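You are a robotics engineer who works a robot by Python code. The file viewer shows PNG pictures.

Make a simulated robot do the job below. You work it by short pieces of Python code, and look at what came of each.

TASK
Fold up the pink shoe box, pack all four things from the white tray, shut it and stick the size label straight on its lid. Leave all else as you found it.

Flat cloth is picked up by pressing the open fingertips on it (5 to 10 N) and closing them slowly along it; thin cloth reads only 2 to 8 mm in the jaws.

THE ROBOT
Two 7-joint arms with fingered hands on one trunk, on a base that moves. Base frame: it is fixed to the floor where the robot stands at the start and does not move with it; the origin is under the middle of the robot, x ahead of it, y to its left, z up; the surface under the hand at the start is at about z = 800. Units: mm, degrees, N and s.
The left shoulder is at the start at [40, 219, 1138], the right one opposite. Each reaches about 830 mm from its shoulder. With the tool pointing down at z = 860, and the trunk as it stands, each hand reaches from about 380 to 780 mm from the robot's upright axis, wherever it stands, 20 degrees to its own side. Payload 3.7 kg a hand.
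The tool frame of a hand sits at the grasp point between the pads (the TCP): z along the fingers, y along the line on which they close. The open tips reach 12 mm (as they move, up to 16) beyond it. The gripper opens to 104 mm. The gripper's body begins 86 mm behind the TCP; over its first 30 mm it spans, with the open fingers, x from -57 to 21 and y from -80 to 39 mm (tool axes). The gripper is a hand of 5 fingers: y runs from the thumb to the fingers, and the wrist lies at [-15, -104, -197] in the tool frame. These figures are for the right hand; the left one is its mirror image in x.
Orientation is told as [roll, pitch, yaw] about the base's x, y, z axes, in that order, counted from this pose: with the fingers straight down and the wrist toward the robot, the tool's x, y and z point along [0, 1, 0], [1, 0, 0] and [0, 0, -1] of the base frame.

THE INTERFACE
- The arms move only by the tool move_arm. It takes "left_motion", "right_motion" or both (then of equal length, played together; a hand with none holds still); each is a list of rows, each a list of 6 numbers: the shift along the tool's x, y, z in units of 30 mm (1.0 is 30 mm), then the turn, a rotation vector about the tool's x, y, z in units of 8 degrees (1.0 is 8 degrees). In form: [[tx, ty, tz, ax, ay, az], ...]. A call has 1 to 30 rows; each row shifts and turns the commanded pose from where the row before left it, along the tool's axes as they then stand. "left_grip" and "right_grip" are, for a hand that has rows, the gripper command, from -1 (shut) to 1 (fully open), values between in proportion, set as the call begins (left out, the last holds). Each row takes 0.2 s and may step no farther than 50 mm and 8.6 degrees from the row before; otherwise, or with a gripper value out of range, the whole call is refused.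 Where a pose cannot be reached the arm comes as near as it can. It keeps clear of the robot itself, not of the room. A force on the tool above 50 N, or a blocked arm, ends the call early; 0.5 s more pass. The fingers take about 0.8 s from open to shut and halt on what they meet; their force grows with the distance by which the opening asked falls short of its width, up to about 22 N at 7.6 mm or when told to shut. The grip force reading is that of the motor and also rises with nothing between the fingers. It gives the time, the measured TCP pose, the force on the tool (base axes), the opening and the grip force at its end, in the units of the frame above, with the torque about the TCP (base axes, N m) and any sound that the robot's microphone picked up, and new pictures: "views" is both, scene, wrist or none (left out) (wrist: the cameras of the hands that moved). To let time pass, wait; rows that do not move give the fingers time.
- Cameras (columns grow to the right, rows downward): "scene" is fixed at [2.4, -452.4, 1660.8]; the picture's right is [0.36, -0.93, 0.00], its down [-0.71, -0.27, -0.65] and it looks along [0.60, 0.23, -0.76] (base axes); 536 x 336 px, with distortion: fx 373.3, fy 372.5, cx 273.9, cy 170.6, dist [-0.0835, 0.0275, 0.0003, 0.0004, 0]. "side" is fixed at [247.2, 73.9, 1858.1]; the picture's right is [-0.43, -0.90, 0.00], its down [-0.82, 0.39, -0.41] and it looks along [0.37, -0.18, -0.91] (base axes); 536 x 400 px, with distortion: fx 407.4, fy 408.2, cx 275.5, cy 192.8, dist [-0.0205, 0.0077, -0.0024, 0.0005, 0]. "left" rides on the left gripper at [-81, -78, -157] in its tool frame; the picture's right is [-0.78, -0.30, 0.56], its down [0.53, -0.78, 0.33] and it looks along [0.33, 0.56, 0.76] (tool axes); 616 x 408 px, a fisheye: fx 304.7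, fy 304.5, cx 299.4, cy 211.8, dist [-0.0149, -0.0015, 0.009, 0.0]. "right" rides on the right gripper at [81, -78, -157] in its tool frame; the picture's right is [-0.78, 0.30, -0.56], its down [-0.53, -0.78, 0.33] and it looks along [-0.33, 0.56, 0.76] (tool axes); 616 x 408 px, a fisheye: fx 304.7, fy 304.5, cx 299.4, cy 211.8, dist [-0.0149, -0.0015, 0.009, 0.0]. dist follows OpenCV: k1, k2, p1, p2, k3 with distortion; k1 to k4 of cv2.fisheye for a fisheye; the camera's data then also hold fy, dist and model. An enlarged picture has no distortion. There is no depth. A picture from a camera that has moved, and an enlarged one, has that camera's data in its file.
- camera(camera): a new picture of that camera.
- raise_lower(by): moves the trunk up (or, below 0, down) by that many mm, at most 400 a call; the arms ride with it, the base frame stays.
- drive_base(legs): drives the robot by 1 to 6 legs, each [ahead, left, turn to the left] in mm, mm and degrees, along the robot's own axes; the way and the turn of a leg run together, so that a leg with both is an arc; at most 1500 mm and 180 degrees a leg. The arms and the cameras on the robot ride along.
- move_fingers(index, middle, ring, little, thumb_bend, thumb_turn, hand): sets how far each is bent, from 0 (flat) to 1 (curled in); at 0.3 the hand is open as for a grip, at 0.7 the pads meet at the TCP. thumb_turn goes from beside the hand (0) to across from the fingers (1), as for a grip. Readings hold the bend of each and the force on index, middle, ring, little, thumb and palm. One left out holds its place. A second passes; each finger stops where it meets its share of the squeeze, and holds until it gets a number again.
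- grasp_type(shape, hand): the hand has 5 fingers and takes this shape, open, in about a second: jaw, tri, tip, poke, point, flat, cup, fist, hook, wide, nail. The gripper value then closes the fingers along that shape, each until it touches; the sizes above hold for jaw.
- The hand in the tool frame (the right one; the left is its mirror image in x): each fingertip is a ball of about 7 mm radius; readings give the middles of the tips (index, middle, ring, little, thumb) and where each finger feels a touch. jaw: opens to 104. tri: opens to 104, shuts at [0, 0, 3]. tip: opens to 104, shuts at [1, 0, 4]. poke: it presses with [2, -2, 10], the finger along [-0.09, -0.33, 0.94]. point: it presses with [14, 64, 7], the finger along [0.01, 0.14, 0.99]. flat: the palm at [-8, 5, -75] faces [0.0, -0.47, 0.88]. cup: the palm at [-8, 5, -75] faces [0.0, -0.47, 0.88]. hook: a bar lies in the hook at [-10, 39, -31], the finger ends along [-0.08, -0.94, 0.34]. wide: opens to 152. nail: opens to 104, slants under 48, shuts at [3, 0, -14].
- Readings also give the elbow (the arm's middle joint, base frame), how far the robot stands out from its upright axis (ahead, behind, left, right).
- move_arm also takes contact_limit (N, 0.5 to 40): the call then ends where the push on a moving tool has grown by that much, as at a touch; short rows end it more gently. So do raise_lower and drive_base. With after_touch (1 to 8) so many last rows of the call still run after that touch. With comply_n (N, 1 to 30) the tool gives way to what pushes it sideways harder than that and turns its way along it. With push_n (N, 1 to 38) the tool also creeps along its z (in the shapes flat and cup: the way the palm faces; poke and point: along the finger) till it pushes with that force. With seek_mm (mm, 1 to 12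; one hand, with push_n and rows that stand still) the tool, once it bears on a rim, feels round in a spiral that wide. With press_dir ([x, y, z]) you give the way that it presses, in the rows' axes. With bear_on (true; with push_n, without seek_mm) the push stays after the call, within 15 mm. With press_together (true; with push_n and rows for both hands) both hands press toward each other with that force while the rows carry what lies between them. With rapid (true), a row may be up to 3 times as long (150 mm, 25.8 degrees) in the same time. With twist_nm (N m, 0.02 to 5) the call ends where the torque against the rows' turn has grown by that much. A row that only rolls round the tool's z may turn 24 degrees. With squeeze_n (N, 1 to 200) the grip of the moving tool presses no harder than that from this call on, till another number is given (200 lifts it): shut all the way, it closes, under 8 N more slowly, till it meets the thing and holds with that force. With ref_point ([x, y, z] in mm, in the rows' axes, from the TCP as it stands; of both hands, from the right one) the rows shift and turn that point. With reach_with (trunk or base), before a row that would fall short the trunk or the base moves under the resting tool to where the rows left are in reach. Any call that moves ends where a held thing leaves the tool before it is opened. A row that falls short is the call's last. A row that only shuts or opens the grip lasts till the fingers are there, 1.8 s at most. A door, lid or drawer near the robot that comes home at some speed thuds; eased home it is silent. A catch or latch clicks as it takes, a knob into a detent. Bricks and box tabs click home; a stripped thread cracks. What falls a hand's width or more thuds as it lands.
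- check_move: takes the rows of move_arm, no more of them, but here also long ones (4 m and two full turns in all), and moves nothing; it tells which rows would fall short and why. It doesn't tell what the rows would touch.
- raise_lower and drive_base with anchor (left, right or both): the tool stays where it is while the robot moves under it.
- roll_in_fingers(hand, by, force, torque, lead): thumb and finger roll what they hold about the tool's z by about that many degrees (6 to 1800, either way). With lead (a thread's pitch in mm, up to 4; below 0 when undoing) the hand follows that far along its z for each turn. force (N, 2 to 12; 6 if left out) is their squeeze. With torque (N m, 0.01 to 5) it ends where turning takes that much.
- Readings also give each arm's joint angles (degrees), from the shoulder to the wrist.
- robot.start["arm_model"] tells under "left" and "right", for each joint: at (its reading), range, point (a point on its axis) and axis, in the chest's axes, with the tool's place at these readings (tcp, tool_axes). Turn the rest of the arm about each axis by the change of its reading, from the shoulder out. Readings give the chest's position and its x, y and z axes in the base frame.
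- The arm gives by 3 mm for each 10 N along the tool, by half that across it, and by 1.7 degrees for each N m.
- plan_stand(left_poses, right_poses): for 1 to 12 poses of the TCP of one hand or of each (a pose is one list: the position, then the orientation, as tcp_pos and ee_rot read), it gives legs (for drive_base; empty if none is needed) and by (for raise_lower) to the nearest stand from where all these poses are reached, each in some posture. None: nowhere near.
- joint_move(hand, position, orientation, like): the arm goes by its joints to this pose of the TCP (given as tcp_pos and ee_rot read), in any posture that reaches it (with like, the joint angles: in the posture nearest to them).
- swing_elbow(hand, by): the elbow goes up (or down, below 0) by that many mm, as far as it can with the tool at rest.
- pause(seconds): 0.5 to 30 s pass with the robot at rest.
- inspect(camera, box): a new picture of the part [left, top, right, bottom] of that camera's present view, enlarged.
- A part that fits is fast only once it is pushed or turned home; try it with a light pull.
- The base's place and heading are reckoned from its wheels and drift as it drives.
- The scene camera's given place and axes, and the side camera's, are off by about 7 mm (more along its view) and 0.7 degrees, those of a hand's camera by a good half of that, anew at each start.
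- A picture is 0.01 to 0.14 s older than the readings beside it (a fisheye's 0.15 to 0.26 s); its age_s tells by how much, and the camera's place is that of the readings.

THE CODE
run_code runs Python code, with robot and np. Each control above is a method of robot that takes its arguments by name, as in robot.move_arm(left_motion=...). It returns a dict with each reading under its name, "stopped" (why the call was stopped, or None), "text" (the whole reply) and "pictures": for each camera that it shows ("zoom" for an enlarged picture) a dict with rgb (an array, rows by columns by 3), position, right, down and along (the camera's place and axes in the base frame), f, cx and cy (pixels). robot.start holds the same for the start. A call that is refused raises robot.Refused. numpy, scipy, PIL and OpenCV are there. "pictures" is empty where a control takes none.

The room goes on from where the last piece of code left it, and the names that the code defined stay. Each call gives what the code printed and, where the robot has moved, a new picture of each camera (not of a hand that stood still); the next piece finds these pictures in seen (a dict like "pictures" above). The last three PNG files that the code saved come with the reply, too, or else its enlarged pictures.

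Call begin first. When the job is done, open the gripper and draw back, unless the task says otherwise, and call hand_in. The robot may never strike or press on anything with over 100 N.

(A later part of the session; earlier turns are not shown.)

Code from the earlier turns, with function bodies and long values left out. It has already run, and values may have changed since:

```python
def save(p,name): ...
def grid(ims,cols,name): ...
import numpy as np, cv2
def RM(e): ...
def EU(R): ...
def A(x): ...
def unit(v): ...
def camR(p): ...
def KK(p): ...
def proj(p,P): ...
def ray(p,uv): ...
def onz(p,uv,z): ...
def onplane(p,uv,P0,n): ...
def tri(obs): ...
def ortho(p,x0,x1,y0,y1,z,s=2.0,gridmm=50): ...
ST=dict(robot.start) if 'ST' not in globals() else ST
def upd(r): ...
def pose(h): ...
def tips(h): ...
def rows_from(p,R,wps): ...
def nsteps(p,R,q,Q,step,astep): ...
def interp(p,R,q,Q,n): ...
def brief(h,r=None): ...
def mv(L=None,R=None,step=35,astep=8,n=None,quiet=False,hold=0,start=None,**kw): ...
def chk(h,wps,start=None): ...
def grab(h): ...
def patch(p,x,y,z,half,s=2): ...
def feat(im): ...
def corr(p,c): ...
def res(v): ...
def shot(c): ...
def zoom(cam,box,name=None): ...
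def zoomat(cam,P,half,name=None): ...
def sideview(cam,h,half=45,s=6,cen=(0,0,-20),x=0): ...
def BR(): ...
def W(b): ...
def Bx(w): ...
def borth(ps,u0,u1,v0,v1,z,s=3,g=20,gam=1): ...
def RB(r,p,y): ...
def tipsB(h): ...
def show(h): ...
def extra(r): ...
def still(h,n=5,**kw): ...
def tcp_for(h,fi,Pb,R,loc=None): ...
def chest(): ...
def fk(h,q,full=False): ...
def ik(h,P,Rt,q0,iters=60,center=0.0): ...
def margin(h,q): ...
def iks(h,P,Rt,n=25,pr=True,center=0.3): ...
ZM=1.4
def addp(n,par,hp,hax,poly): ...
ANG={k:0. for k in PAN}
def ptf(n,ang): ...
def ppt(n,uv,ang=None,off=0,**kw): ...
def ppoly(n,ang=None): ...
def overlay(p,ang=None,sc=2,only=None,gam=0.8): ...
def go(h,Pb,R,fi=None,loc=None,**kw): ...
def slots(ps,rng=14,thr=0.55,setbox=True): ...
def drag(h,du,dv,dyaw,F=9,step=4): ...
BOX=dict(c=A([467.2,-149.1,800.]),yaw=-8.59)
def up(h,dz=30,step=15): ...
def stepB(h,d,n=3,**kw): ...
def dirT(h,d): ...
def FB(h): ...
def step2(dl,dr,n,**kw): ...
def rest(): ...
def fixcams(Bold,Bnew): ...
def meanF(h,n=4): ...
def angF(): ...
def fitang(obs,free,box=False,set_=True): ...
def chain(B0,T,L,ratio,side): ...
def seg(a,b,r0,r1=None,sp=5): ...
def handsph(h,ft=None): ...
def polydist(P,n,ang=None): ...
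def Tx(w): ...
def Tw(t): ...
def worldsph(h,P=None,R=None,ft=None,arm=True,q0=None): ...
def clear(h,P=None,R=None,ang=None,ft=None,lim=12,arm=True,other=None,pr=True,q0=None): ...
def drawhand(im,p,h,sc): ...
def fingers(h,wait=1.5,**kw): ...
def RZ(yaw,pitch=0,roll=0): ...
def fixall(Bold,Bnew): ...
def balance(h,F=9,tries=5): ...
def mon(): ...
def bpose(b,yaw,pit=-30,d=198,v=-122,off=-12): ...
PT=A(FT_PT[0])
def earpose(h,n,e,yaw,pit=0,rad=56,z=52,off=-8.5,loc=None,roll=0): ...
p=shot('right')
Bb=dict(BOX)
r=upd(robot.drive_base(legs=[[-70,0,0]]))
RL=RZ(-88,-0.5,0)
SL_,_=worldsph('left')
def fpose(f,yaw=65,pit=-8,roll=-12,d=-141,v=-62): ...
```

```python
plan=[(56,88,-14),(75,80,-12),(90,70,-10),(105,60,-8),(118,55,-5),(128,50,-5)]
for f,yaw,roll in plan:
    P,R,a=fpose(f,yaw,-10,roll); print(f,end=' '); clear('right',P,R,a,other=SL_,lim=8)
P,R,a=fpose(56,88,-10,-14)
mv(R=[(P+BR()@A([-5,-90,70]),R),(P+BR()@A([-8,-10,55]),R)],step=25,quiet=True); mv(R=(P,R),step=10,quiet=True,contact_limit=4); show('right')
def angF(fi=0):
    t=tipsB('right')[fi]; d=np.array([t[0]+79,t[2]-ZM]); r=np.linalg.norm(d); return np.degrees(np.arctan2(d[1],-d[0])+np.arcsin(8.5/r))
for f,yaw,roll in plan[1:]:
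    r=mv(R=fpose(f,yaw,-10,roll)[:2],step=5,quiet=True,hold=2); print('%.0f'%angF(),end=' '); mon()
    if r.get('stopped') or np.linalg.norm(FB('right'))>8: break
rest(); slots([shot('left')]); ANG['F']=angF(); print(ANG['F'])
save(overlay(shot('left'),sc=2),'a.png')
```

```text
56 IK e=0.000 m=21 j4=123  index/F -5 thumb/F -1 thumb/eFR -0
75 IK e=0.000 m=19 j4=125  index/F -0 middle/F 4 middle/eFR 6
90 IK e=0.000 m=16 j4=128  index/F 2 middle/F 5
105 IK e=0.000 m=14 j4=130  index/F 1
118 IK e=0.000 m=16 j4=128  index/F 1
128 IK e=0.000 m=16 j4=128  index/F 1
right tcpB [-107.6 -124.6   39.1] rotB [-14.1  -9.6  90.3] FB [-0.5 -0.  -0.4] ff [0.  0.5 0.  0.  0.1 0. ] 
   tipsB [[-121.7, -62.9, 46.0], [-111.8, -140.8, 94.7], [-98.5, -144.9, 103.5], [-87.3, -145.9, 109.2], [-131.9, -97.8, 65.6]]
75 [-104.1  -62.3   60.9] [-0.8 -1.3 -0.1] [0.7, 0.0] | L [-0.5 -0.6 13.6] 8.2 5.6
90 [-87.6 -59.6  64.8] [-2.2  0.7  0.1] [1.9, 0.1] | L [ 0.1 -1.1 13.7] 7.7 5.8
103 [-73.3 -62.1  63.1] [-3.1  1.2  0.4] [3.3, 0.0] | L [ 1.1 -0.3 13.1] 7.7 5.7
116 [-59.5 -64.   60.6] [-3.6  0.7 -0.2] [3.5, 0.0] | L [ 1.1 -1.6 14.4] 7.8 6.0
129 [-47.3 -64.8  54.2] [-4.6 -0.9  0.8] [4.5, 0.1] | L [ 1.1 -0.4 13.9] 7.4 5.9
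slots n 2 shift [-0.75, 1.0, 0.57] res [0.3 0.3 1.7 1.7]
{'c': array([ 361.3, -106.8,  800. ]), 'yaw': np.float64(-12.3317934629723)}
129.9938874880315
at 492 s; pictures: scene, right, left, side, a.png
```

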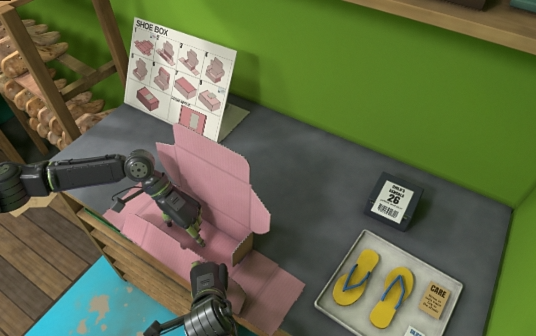

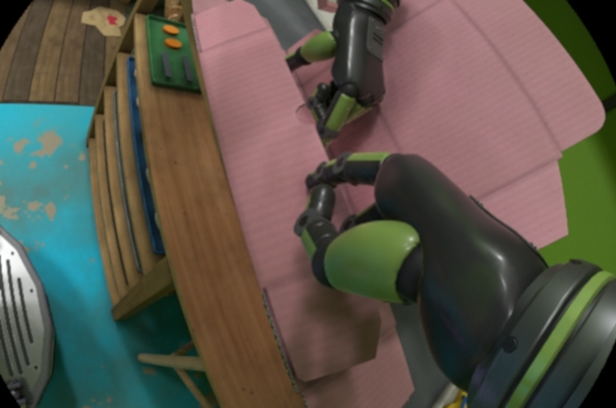

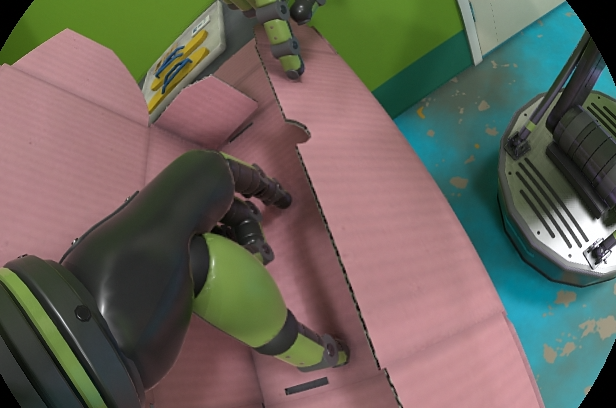

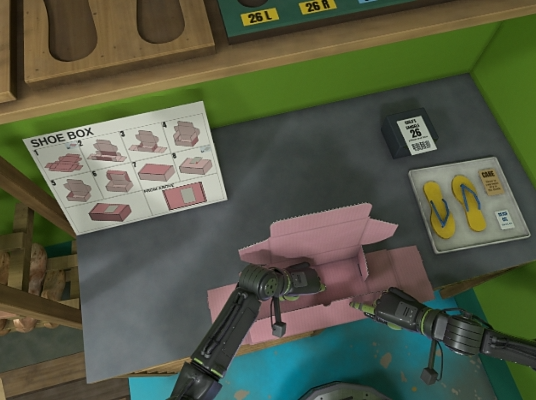

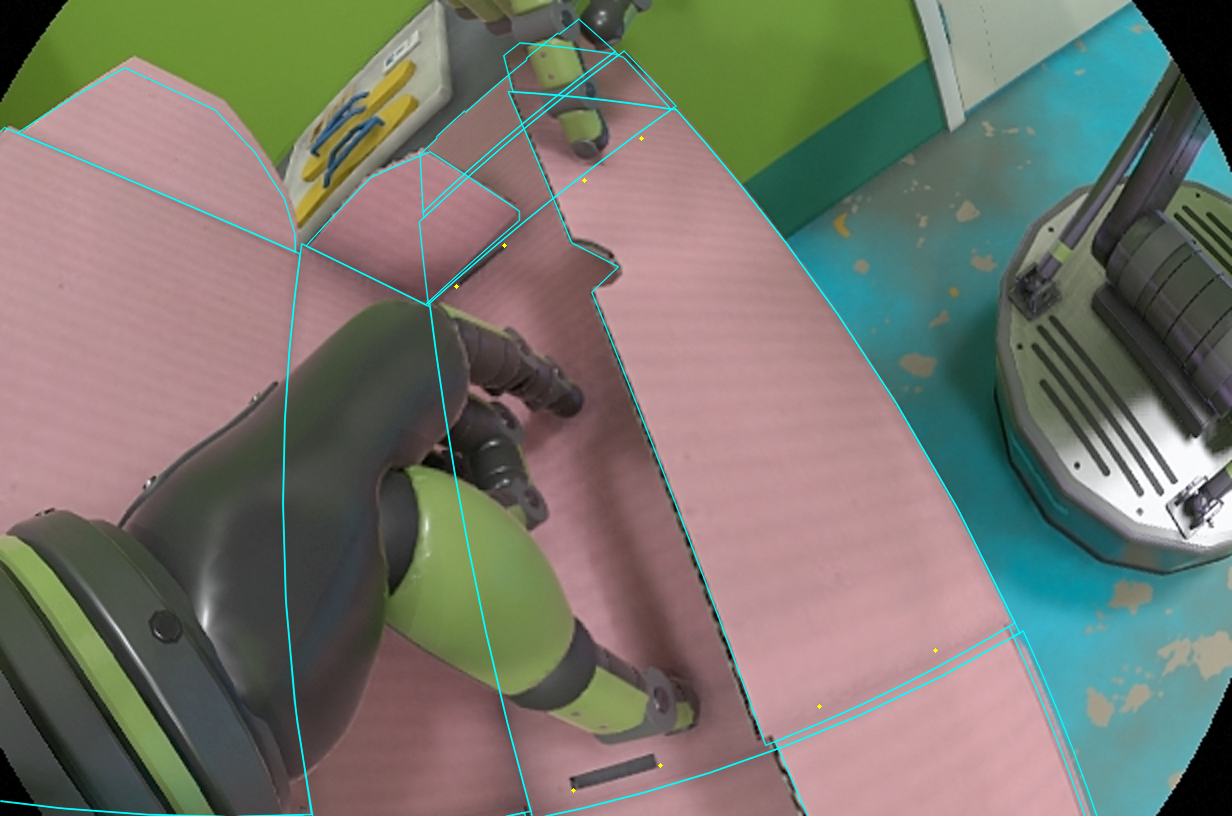

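```python
mv(R=[fpose(f,yaw,-10,roll)[:2] for f,yaw,roll in ((110,58,-8),(90,70,-10),(72,80,-12))],step=8,quiet=True,hold=2)
P,R,a=fpose(72,80,-10,-12); mv(R=(P+BR()@A([-10,-40,45]),R),quiet=True); rest()
slots([shot('left')]); ANG['F']=92
grid([overlay(shot('left'),sc=1.5),overlay(shot('right'),sc=1.5)],2,'a.png')
```

```text
slots n 3 shift [0.01, -1.37, -0.38] res [0.  0.  0.  0.8 0.7 0.1]
{'c': array([ 361. , -108.2,  800. ]), 'yaw': np.float64(-12.714592591776855)}
at 497 s; pictures: scene, right, side, a.png
```

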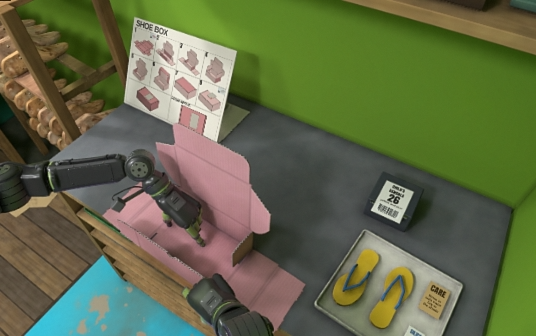

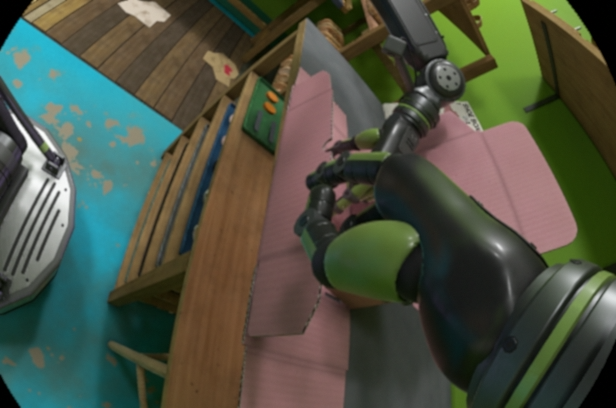

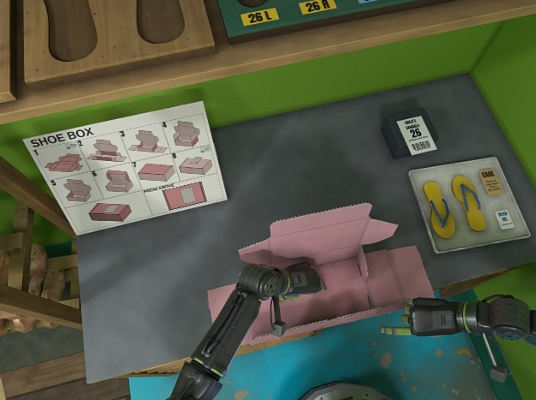

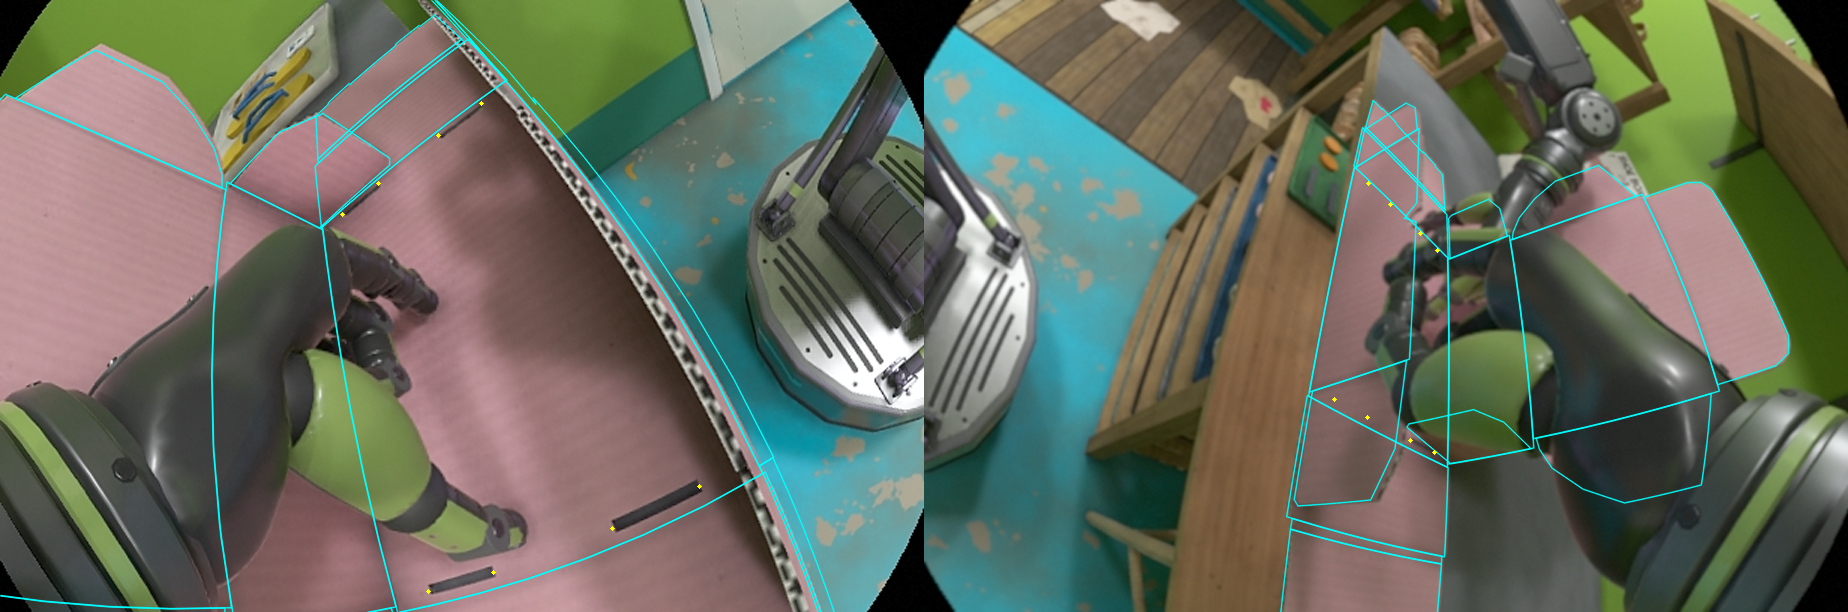

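```python
ANG['F']=95
plan=[(-10,50),(10,52),(30,58),(50,66),(70,75),(90,85),(110,92),(129,98)]
for e,yaw in plan:
    P,R,a=earpose('right','eFR',e,yaw,-5,loc=PT); print(e,end=' '); clear('right',P,R,a,other=SL_,lim=8)
P,R,a=earpose('right','eFR',-10,50,-5,loc=PT)
mv(R=[(P+BR()@A([-15,0,50]),R),(P+BR()@A([-5,0,0]),R)],step=15,quiet=True)
for e,yaw in plan[1:]:
    P,R,a=earpose('right','eFR',e,yaw,-5,loc=PT); r=mv(R=(P,R),step=6,quiet=True,hold=2); mon()
    if r.get('stopped') or np.linalg.norm(FB('right'))>6: break
rest(); ANG.update(eFR=129,F=92); i1=overlay(shot('left'),sc=1.5)
mv(R=[earpose('right','eFR',e,yaw,-5,loc=PT)[:2] for e,yaw in ((105,90),(80,80),(60,72))],step=10,quiet=True,hold=2); rest(); ANG['eFR']=90
grid([i1,overlay(shot('left'),sc=1.5)],2,'a.png')
```

```text
-10 IK e=0.000 m=12 j4=132  index/eFR 0
10 IK e=0.000 m=17 j4=127  index/eFR 0
30 IK e=0.000 m=25 j4=119  index/eFR 0
50 IK e=0.000 m=34 j4=110  index/eFR -0
70 IK e=0.000 m=43 j4=101  index/eFR -0
90 IK e=0.000 m=44 j4=92  index/eFR -1
110 IK e=0.000 m=40 j4=86  index/eFR -1
129 IK e=0.000 m=37 j4=83  index/eFR -1
[ -73.2 -178.7   54.5] [-1.1 -0.2  0.3] [0.6, 0.0] | L [ 1.4 -0.1 14.9] 9.3 5.6
[ -55.  -175.2   52.3] [-4.7 -3.9  2.9] [6.0, 0.1] | L [ 1.5 -0.3 14.3] 11.9 2.4
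at 510 s; pictures: scene, right, side, a.png
```

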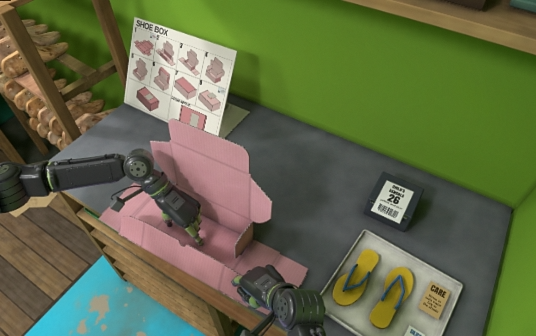

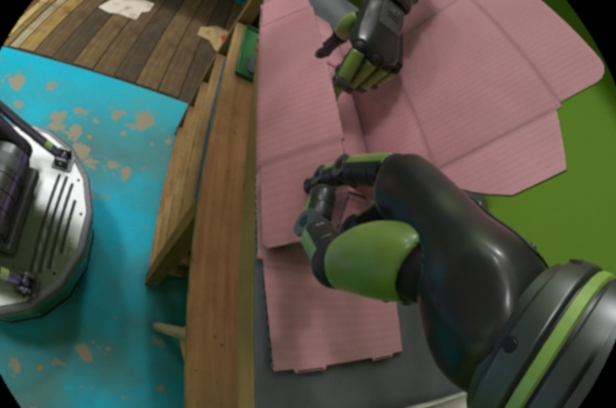

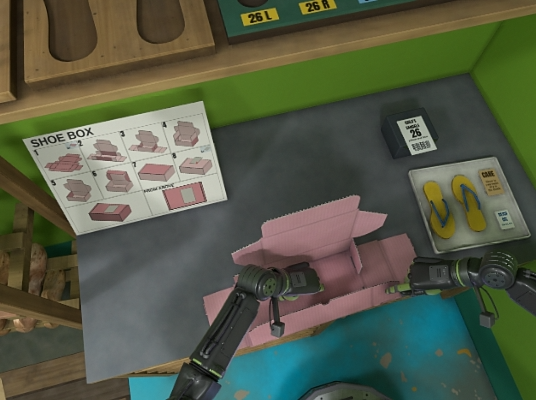

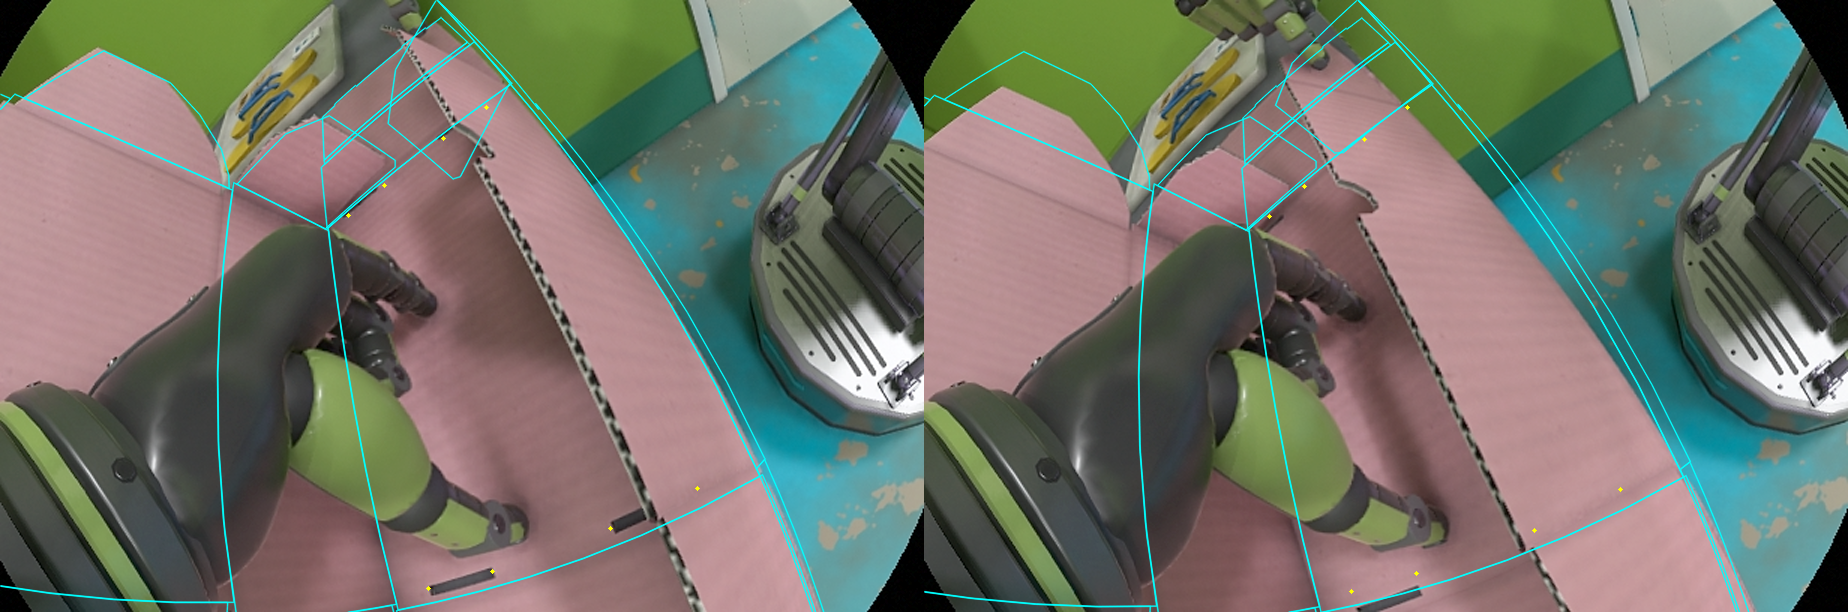

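```python
mon()
mv(R=[earpose('right','eFR',e,yaw,-5,loc=PT)[:2] for e,yaw in ((30,62),(0,55),(-20,52))],step=8,quiet=True,hold=2); rest(); mon()
ANG.update(eFR=0,F=97)
slots([shot('left'),shot('side')],rng=22)
grid([overlay(shot('left'),sc=1.5),overlay(shot('right'),sc=1.5),zoomat('right',W([-79,-160,10]),55),zoomat('side',W([-60,-160,10]),120)],2,'a.png')
```

```text
[ -31.  -159.    50.1] [-1.3 -1.4  2.1] [2.8, 0.0] | L [ 1.6  2.2 14. ] 11.2 3.1
[-107.3 -169.3   53. ] [ 0.9 -0.3  0. ] [0.1, 0.0] | L [ 1.5 -2.6 14.7] 4.0 10.7
slots n 4 shift [11.64, 8.3, 5.19] res [ 0.1  0.1  0.   0.2  2.8  0.3 13.7  0.2]
{'c': array([ 374.2, -102.6,  800. ]), 'yaw': np.float64(-7.527844863295245)}
at 517 s; pictures: scene, right, side, a.png
```

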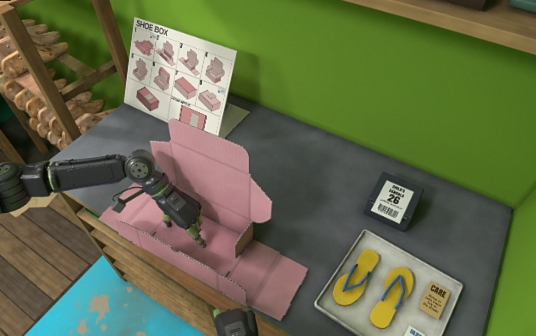

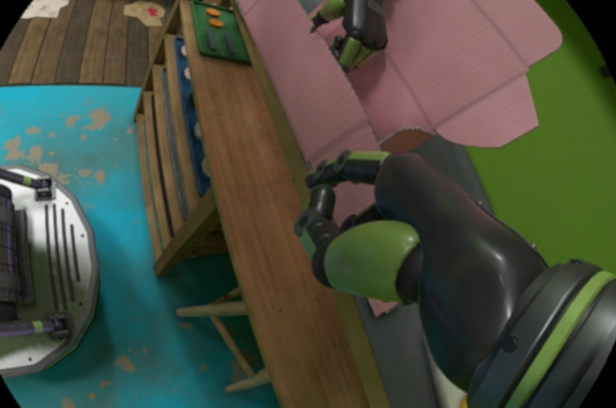

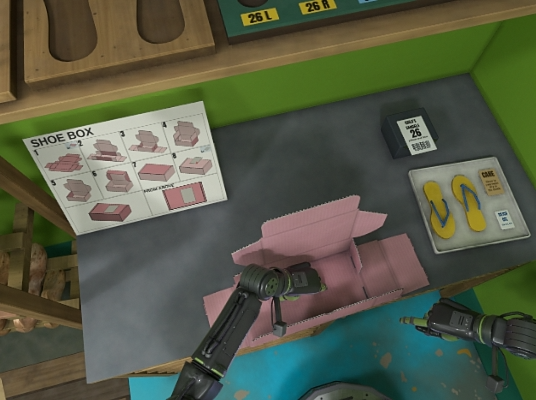

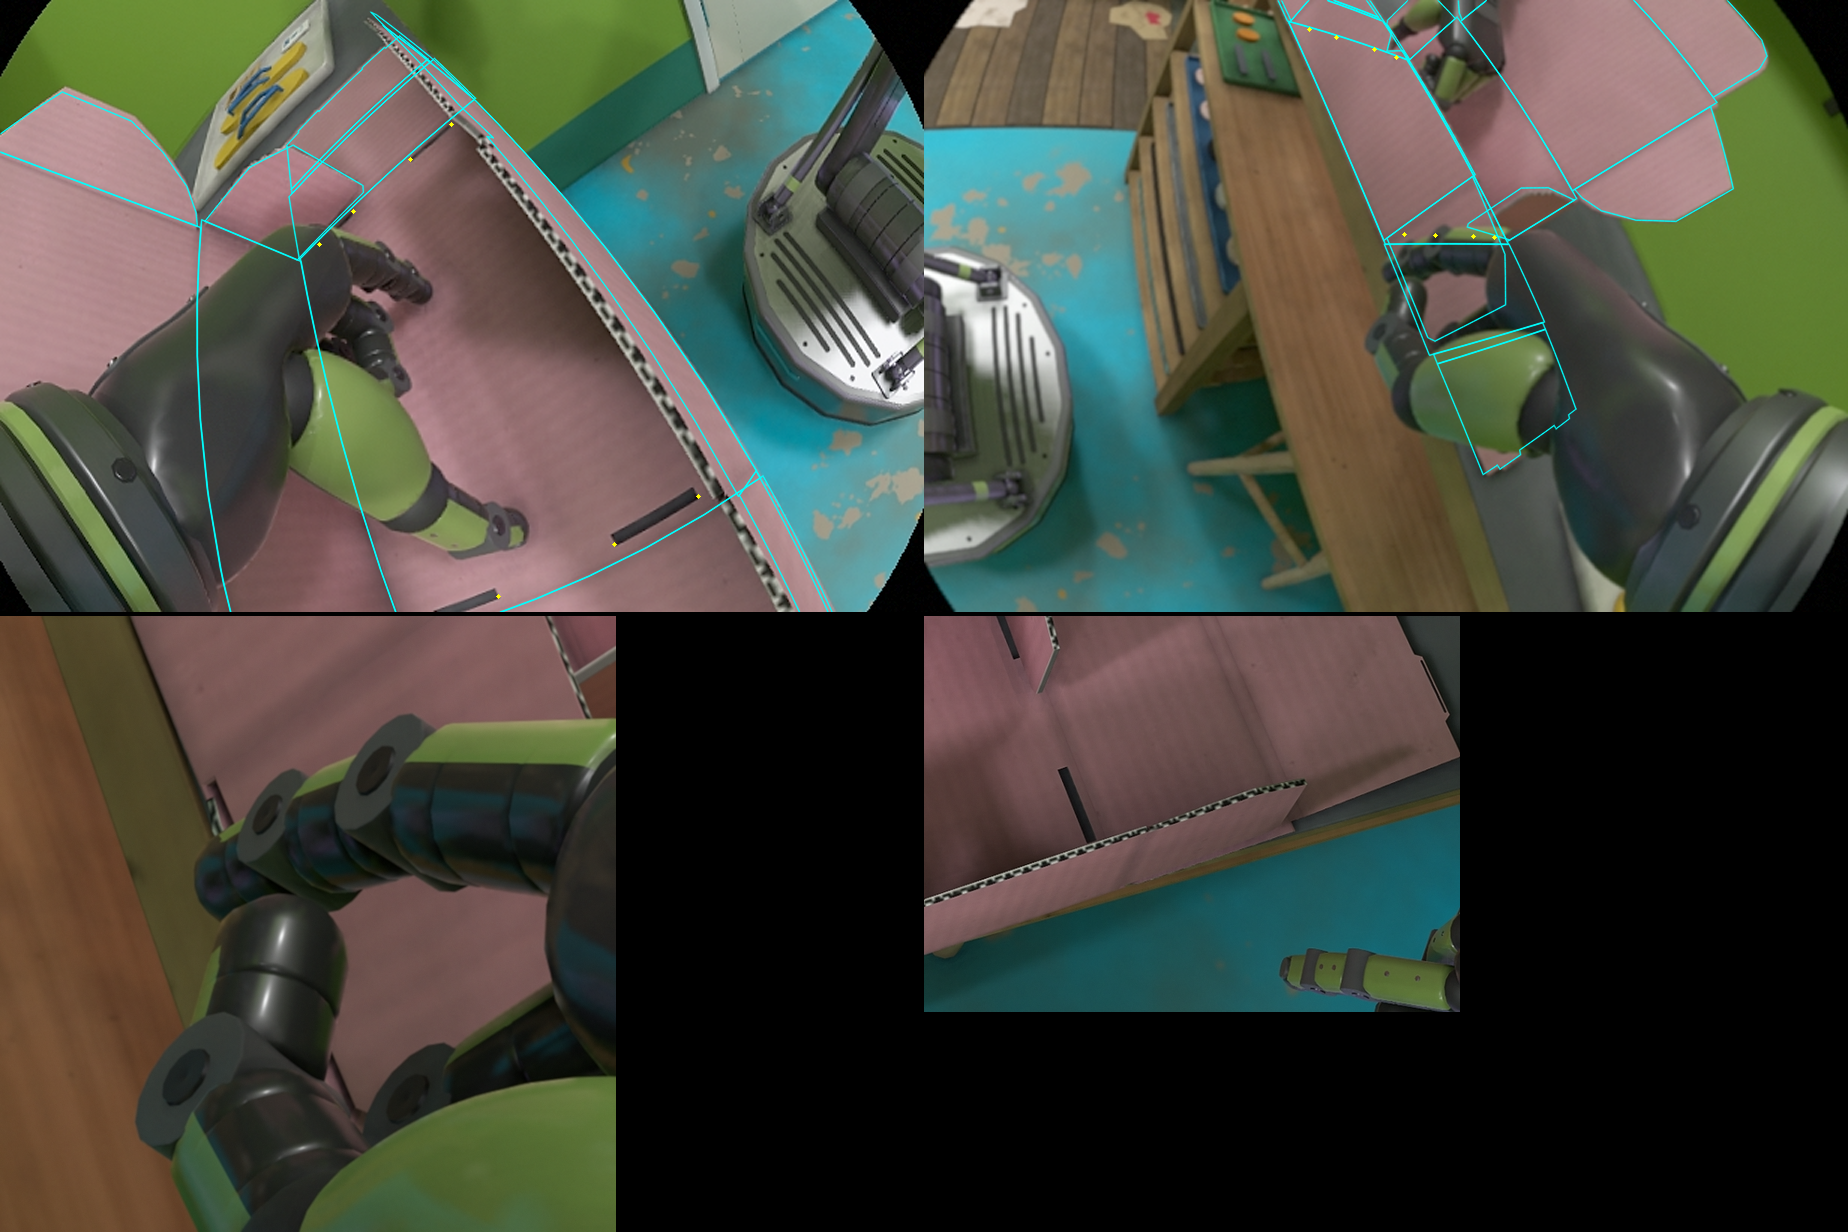

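```python
ANG.update(F=101,eFR=2)
balance('left',14); SL_,_=worldsph('left'); show('left')
def fin(f,yaw=88,pit=-8,roll=0,d=-143,v=-78):
    a=dict(ANG,F=f); R=RZ(yaw,pit,roll); return tcp_for('right',0,ppt('F',(d,v),a,off=8.5),R,PT),R,a
for f,roll in ((110,8),(90,3),(75,0),(63,-4)):
    P,R,a=fin(f,roll=roll); print(f,end=' '); clear('right',P,R,a,other=SL_,lim=8)
P,R,a=fin(110,roll=8)
mv(R=[(pose('right')[0]+[0,0,60],None),(P+[0,0,55],R)],step=20,quiet=True); mv(R=(P,R),step=10,quiet=True,contact_limit=4)
for f,roll in ((90,3),(75,0),(63,-4)):
    mv(R=fin(f,roll=roll)[:2],step=5,quiet=True,hold=2); mon()
mv(R=[fin(f,roll=roll)[:2] for f,roll in ((85,3),(108,8))],step=8,quiet=True,hold=2); rest()
slots([shot('left')]); ANG['F']=92
grid([overlay(shot('left'),sc=1.5),overlay(shot('right'),sc=1.5)],2,'a.png')
```

```text
fingers 7.6 thumb 7.8;
left tcpB [ 6.9 34.7 11.2] rotB [  0.1  -0.7 -93. ] FB [-1.1 -2.3 15.3] ff [7.5 0.1 0.  0.  7.8 0. ] 
   tipsB [[2.6, -19.8, 7.9], [16.1, 36.8, 57.9], [32.5, 41.9, 66.5], [44.0, 42.1, 72.7], [8.9, 94.3, 8.8]]
110 IK e=0.000 m=36 j4=81  index/F -3 thumb/eFR -2 thumb/F -2
90 IK e=0.000 m=41 j4=92  index/F -0 thumb/eFR 0 thumb/F 0
75 IK e=0.000 m=45 j4=99  index/F -0 thumb/eFR 3 thumb/F 3
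63 IK e=0.000 m=39 j4=105  index/F -0 thumb/eFR 5 thumb/F 6
[-70.6 -79.5  67.1] [0.3 0.3 0.1] [0.4, 0.0] | L [-2.1 -2.  14.1] 7.5 6.6
[-86.4 -77.   63.1] [ 1.5 -1.1  0.4] [1.3, 0.0] | L [-1.4 -1.7 13.9] 7.9 6.3
[-102.   -80.8   63.1] [1.9 0.3 1. ] [0.8, 0.0] | L [-1.9 -0.2 14.7] 7.4 6.8
slots: too few [[ -41.5 -116.6  -41.8 -118.8    0.8]]
at 533 s; pictures: scene, right, side, a.png
```

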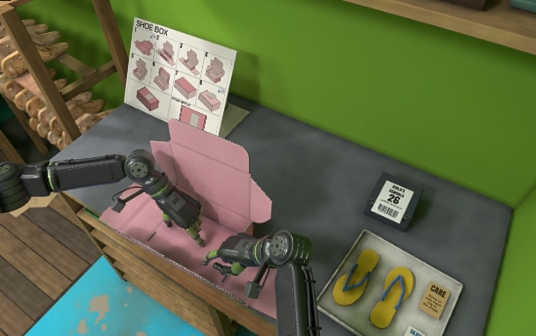

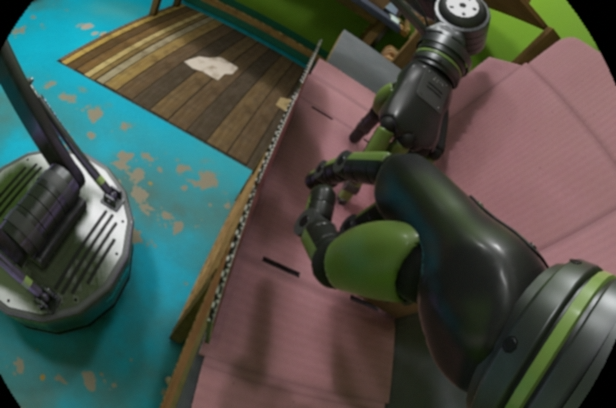

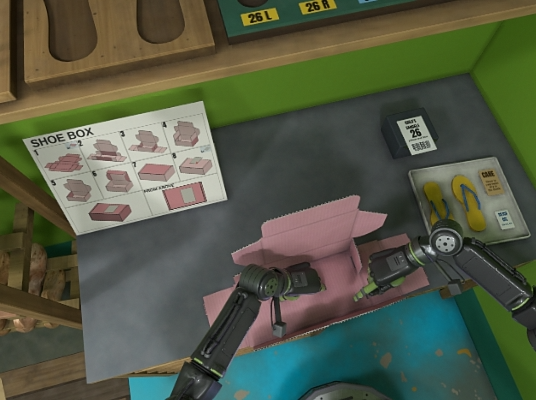

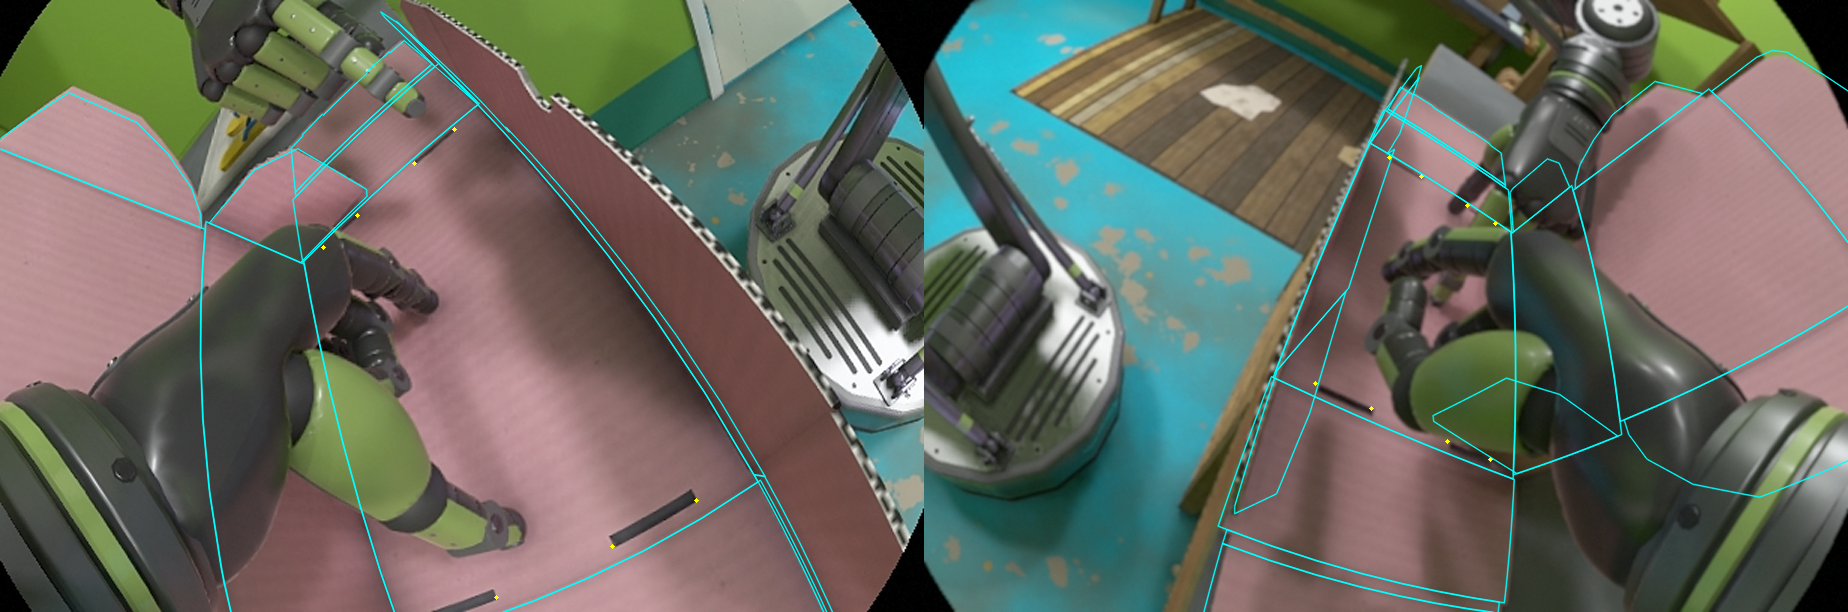

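```python
ANG['F']=72
P,R,a=fpose(60,88,-10,-14)
mv(R=[(pose('right')[0]+[0,0,50],None),(P+BR()@A([-8,-5,60]),R)],step=20,quiet=True); mv(R=(P,R),step=10,quiet=True,contact_limit=4)
for f,yaw,roll in [(75,80,-12),(90,70,-10),(105,60,-8),(118,55,-5)]:
    r=mv(R=fpose(f,yaw,-10,roll)[:2],step=5,quiet=True,hold=2); print('%.0f'%angF(),end=' '); mon()
mv(R=[fpose(f,yaw,-10,roll)[:2] for f,yaw,roll in ((105,60,-8),(90,70,-10),(70,80,-12))],step=8,quiet=True,hold=2)
P,R,a=fpose(70,80,-10,-12); mv(R=(P+BR()@A([-10,-40,45]),R),quiet=True); rest()
slots([shot('left')]); ANG['F']=88
grid([overlay(shot('left'),sc=1.5),overlay(shot('right'),sc=1.5)],2,'a.png')
```

```text
74 [-104.7  -60.5   59.1] [ 0.6  0.5 -0.8] [0.0, 0.0] | L [ 1.2 -0.8 13.8] 7.5 6.5
90 [-87.  -62.9  62.5] [ 0.6  0.5 -0.1] [0.4, 0.1] | L [-0.5 -2.1 14.4] 7.2 6.9
103 [-72.9 -62.9  64.2] [-1.5  0.2  0. ] [1.3, 0.0] | L [-0.8 -0.5 13.5] 7.9 5.7
117 [-59.  -62.6  58.9] [-3.  -0.2 -0.5] [2.3, 0.0] | L [ 0.5 -2.  12.9] 7.8 5.3
slots: too few [[ -41.5 -116.6  -41.2 -118.8    0.9]]
at 548 s; pictures: scene, right, side, a.png
```

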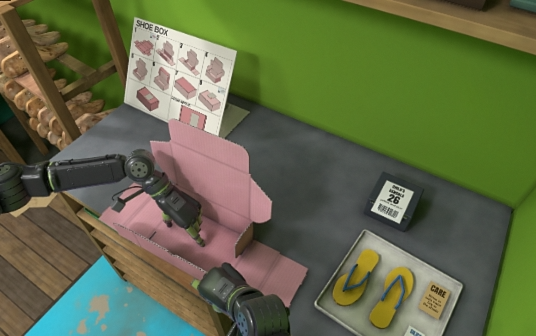

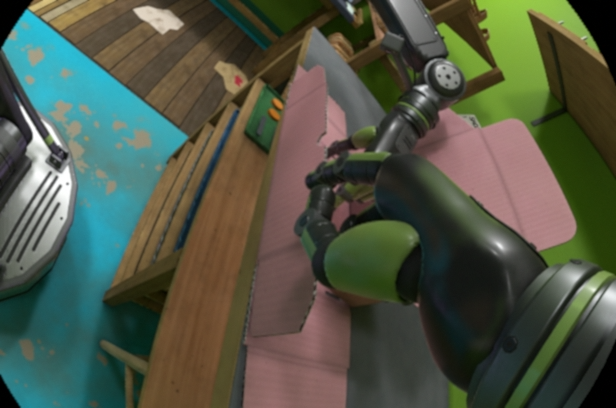

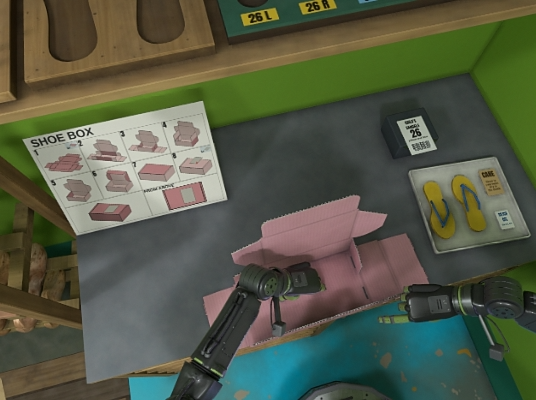

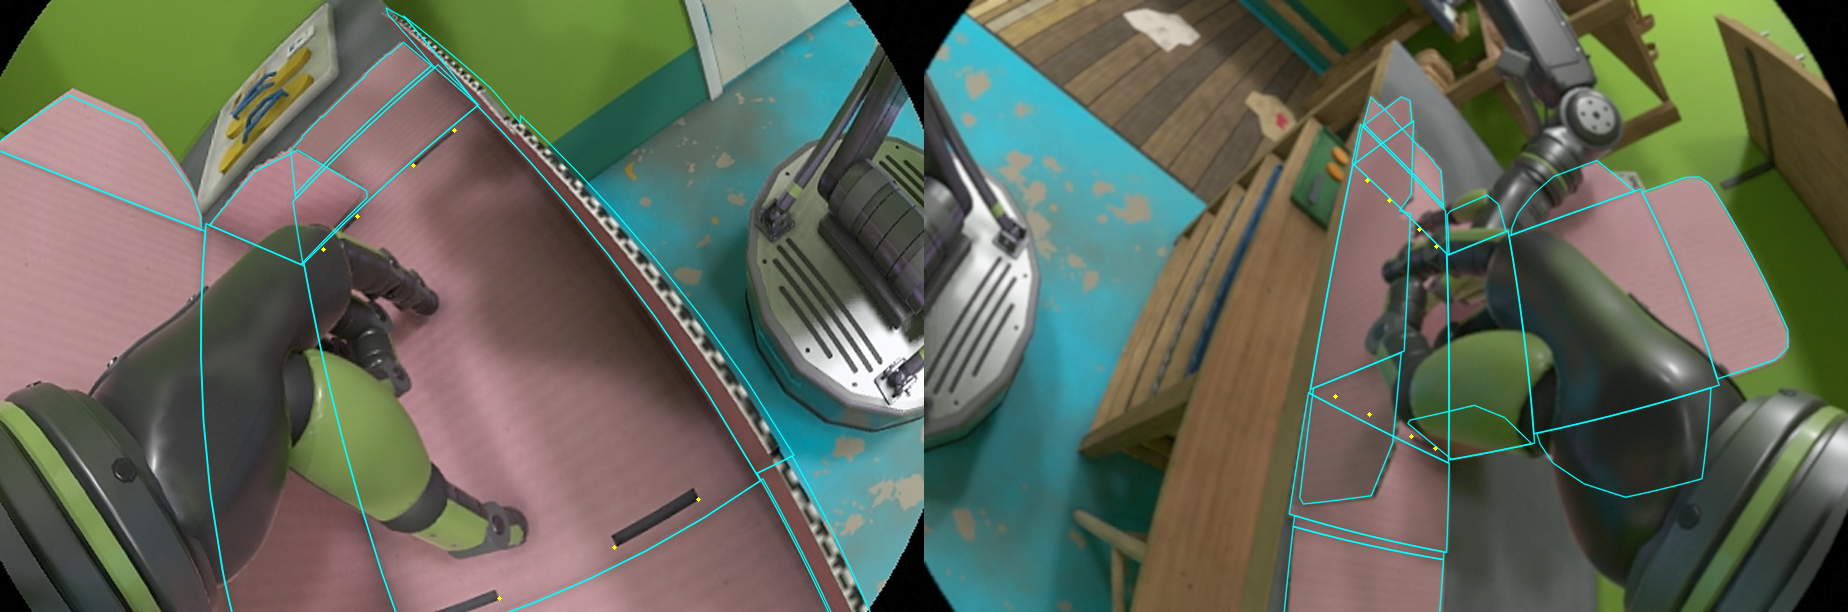

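```python
ANG['F']=89.5
plan=[(-10,25),(10,30),(25,38),(40,48),(55,60),(70,72),(90,88),(110,100),(128,108)]
for e,yaw in plan:
    P,R,a=earpose('right','eFR',e,yaw,-6,loc=PT,z=17,rad=58); print(e,end=' '); clear('right',P,R,a,other=SL_,lim=8)
```

```text
-10 IK e=0.000 m=8 j4=136  index/eFR -1
10 IK e=0.000 m=14 j4=130  index/eFR -1
25 IK e=0.000 m=22 j4=122  index/eFR -1
40 IK e=0.000 m=31 j4=113  index/eFR -1
55 IK e=0.000 m=41 j4=103  index/eFR -1
70 IK e=0.000 m=50 j4=91  index/eFR -1
90 IK e=0.000 m=38 j4=76  index/eFR -1
110 IK e=0.000 m=30 j4=64  index/eFR -0
128 IK e=0.000 m=26 j4=58  little/eBR -4 ring/eBR -2 index/eFR -0 middle/eBR 2 palm/eBR 7
at 548 s; pictures: none, as the robot has not moved
```

```python
def runpath(h,path,fmax=5,step=6,oth=True):
    o='left' if h=='right' else 'right'
    for i,(lab,P,R) in enumerate(path):
        r=mv(**{h[0].upper():(P,R)},step=step,quiet=True,hold=2); f=FB(h)
        print(lab,tipsB(h)[0],f,ST[h+'_finger forces'],'| o',FB(o))
        if r.get('stopped') or np.linalg.norm(f)>fmax or max(ST[h+'_finger forces'])>fmax: print('GUARD'); return i
    return None
def back(h,path,i=None,step=10):
    pp=path[:i] if i is not None else path[:-1]
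    if pp: mv(**{h[0].upper():[(P,R) for _,P,R in pp[::-1]]},step=step,quiet=True,hold=2)
plan=[(-10,25,17),(10,30,17),(25,38,17),(40,48,17),(55,60,17),(70,72,18),(90,85,22),(110,92,30),(128,95,36)]
path=[(e,)+earpose('right','eFR',e,yaw,-6,loc=PT,z=z,rad=58)[:2] for e,yaw,z in plan]
clear('right',*path[-1][1:],dict(ANG,eFR=128),other=SL_,lim=8)
P,R=path[0][1:]
mv(R=[(P+BR()@A([-20,-15,85]),R),(P+BR()@A([-8,0,0]),R)],step=15,quiet=True)
g=runpath('right',path,fmax=4.5)
if g is not None: back('right',path,g)
else: back('right',path[4:])
rest(); ANG['eFR']=90 if g is None else 10
grid([overlay(shot('left'),sc=1.5),overlay(shot('right'),sc=1.5)],2,'a.png')
```

```text
IK e=0.000 m=35 j4=74  index/eFR -0
  > right hand out of reach, approached as far as the arm can: row 8 (row 8: joint 4 at its end (1 is at the shoulder); short by 7.0 mm and 4.0 degrees)
-10 [ -98.6 -174.9   16.2] [ 0.3 -0.4 -0.5] [0.0, 0.0, 0.0, 0.0, 0.1, 0.1] | o [ 0.8 -0.6 14.4]
10 [ -78.4 -180.7   19.9] [-0.7  1.1 -0.2] [0.3, 0.0, 0.1, 0.0, 0.0, 0.0] | o [ 1.4 -0.8 12.5]
25 [ -63.2 -177.    17.5] [-1.  -0.2 -0.6] [1.2, 0.0, 0.0, 0.0, 0.1, 0.1] | o [ 0.3 -0.9 13.6]
40 [ -49.3 -170.6   20.3] [-0.2 -0.5 -0.9] [0.8, 0.1, 0.0, 0.0, 0.1, 0.0] | o [ 0.4 -1.  14. ]
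55 [ -36.3 -159.6   18.4] [-0.2 -0.3  0.8] [0.8, 0.0, 0.0, 0.0, 0.0, 0.1] | o [-0.3 -0.6 13.7]
70 [ -26.9 -148.4   19.4] [ 0.4 -1.  -0.9] [0.9, 0.0, 0.0, 0.0, 0.0, 0.0] | o [-0.1 -0.1 14. ]
90 [ -20.7 -129.2   24.6] [-0.1 -0.6 -1.1] [0.8, 0.0, 0.0, 0.0, 0.0, 0.0] | o [ 0.3 -0.2 13.5]
110 [ -23.  -107.6   31.7] [ 0.2 -0.3 -0.9] [0.9, 0.0, 0.0, 0.0, 0.1, 0.0] | o [ 0.3 -0.8 14.8]
128 [-27.4 -92.2  38.1] [ 0.5 -1.2  0.3] [1.0, 0.0, 0.0, 0.0, 0.0, 0.1] | o [ 0.9 -0.1 15.1]
at 573 s; pictures: scene, right, side, a.png
```

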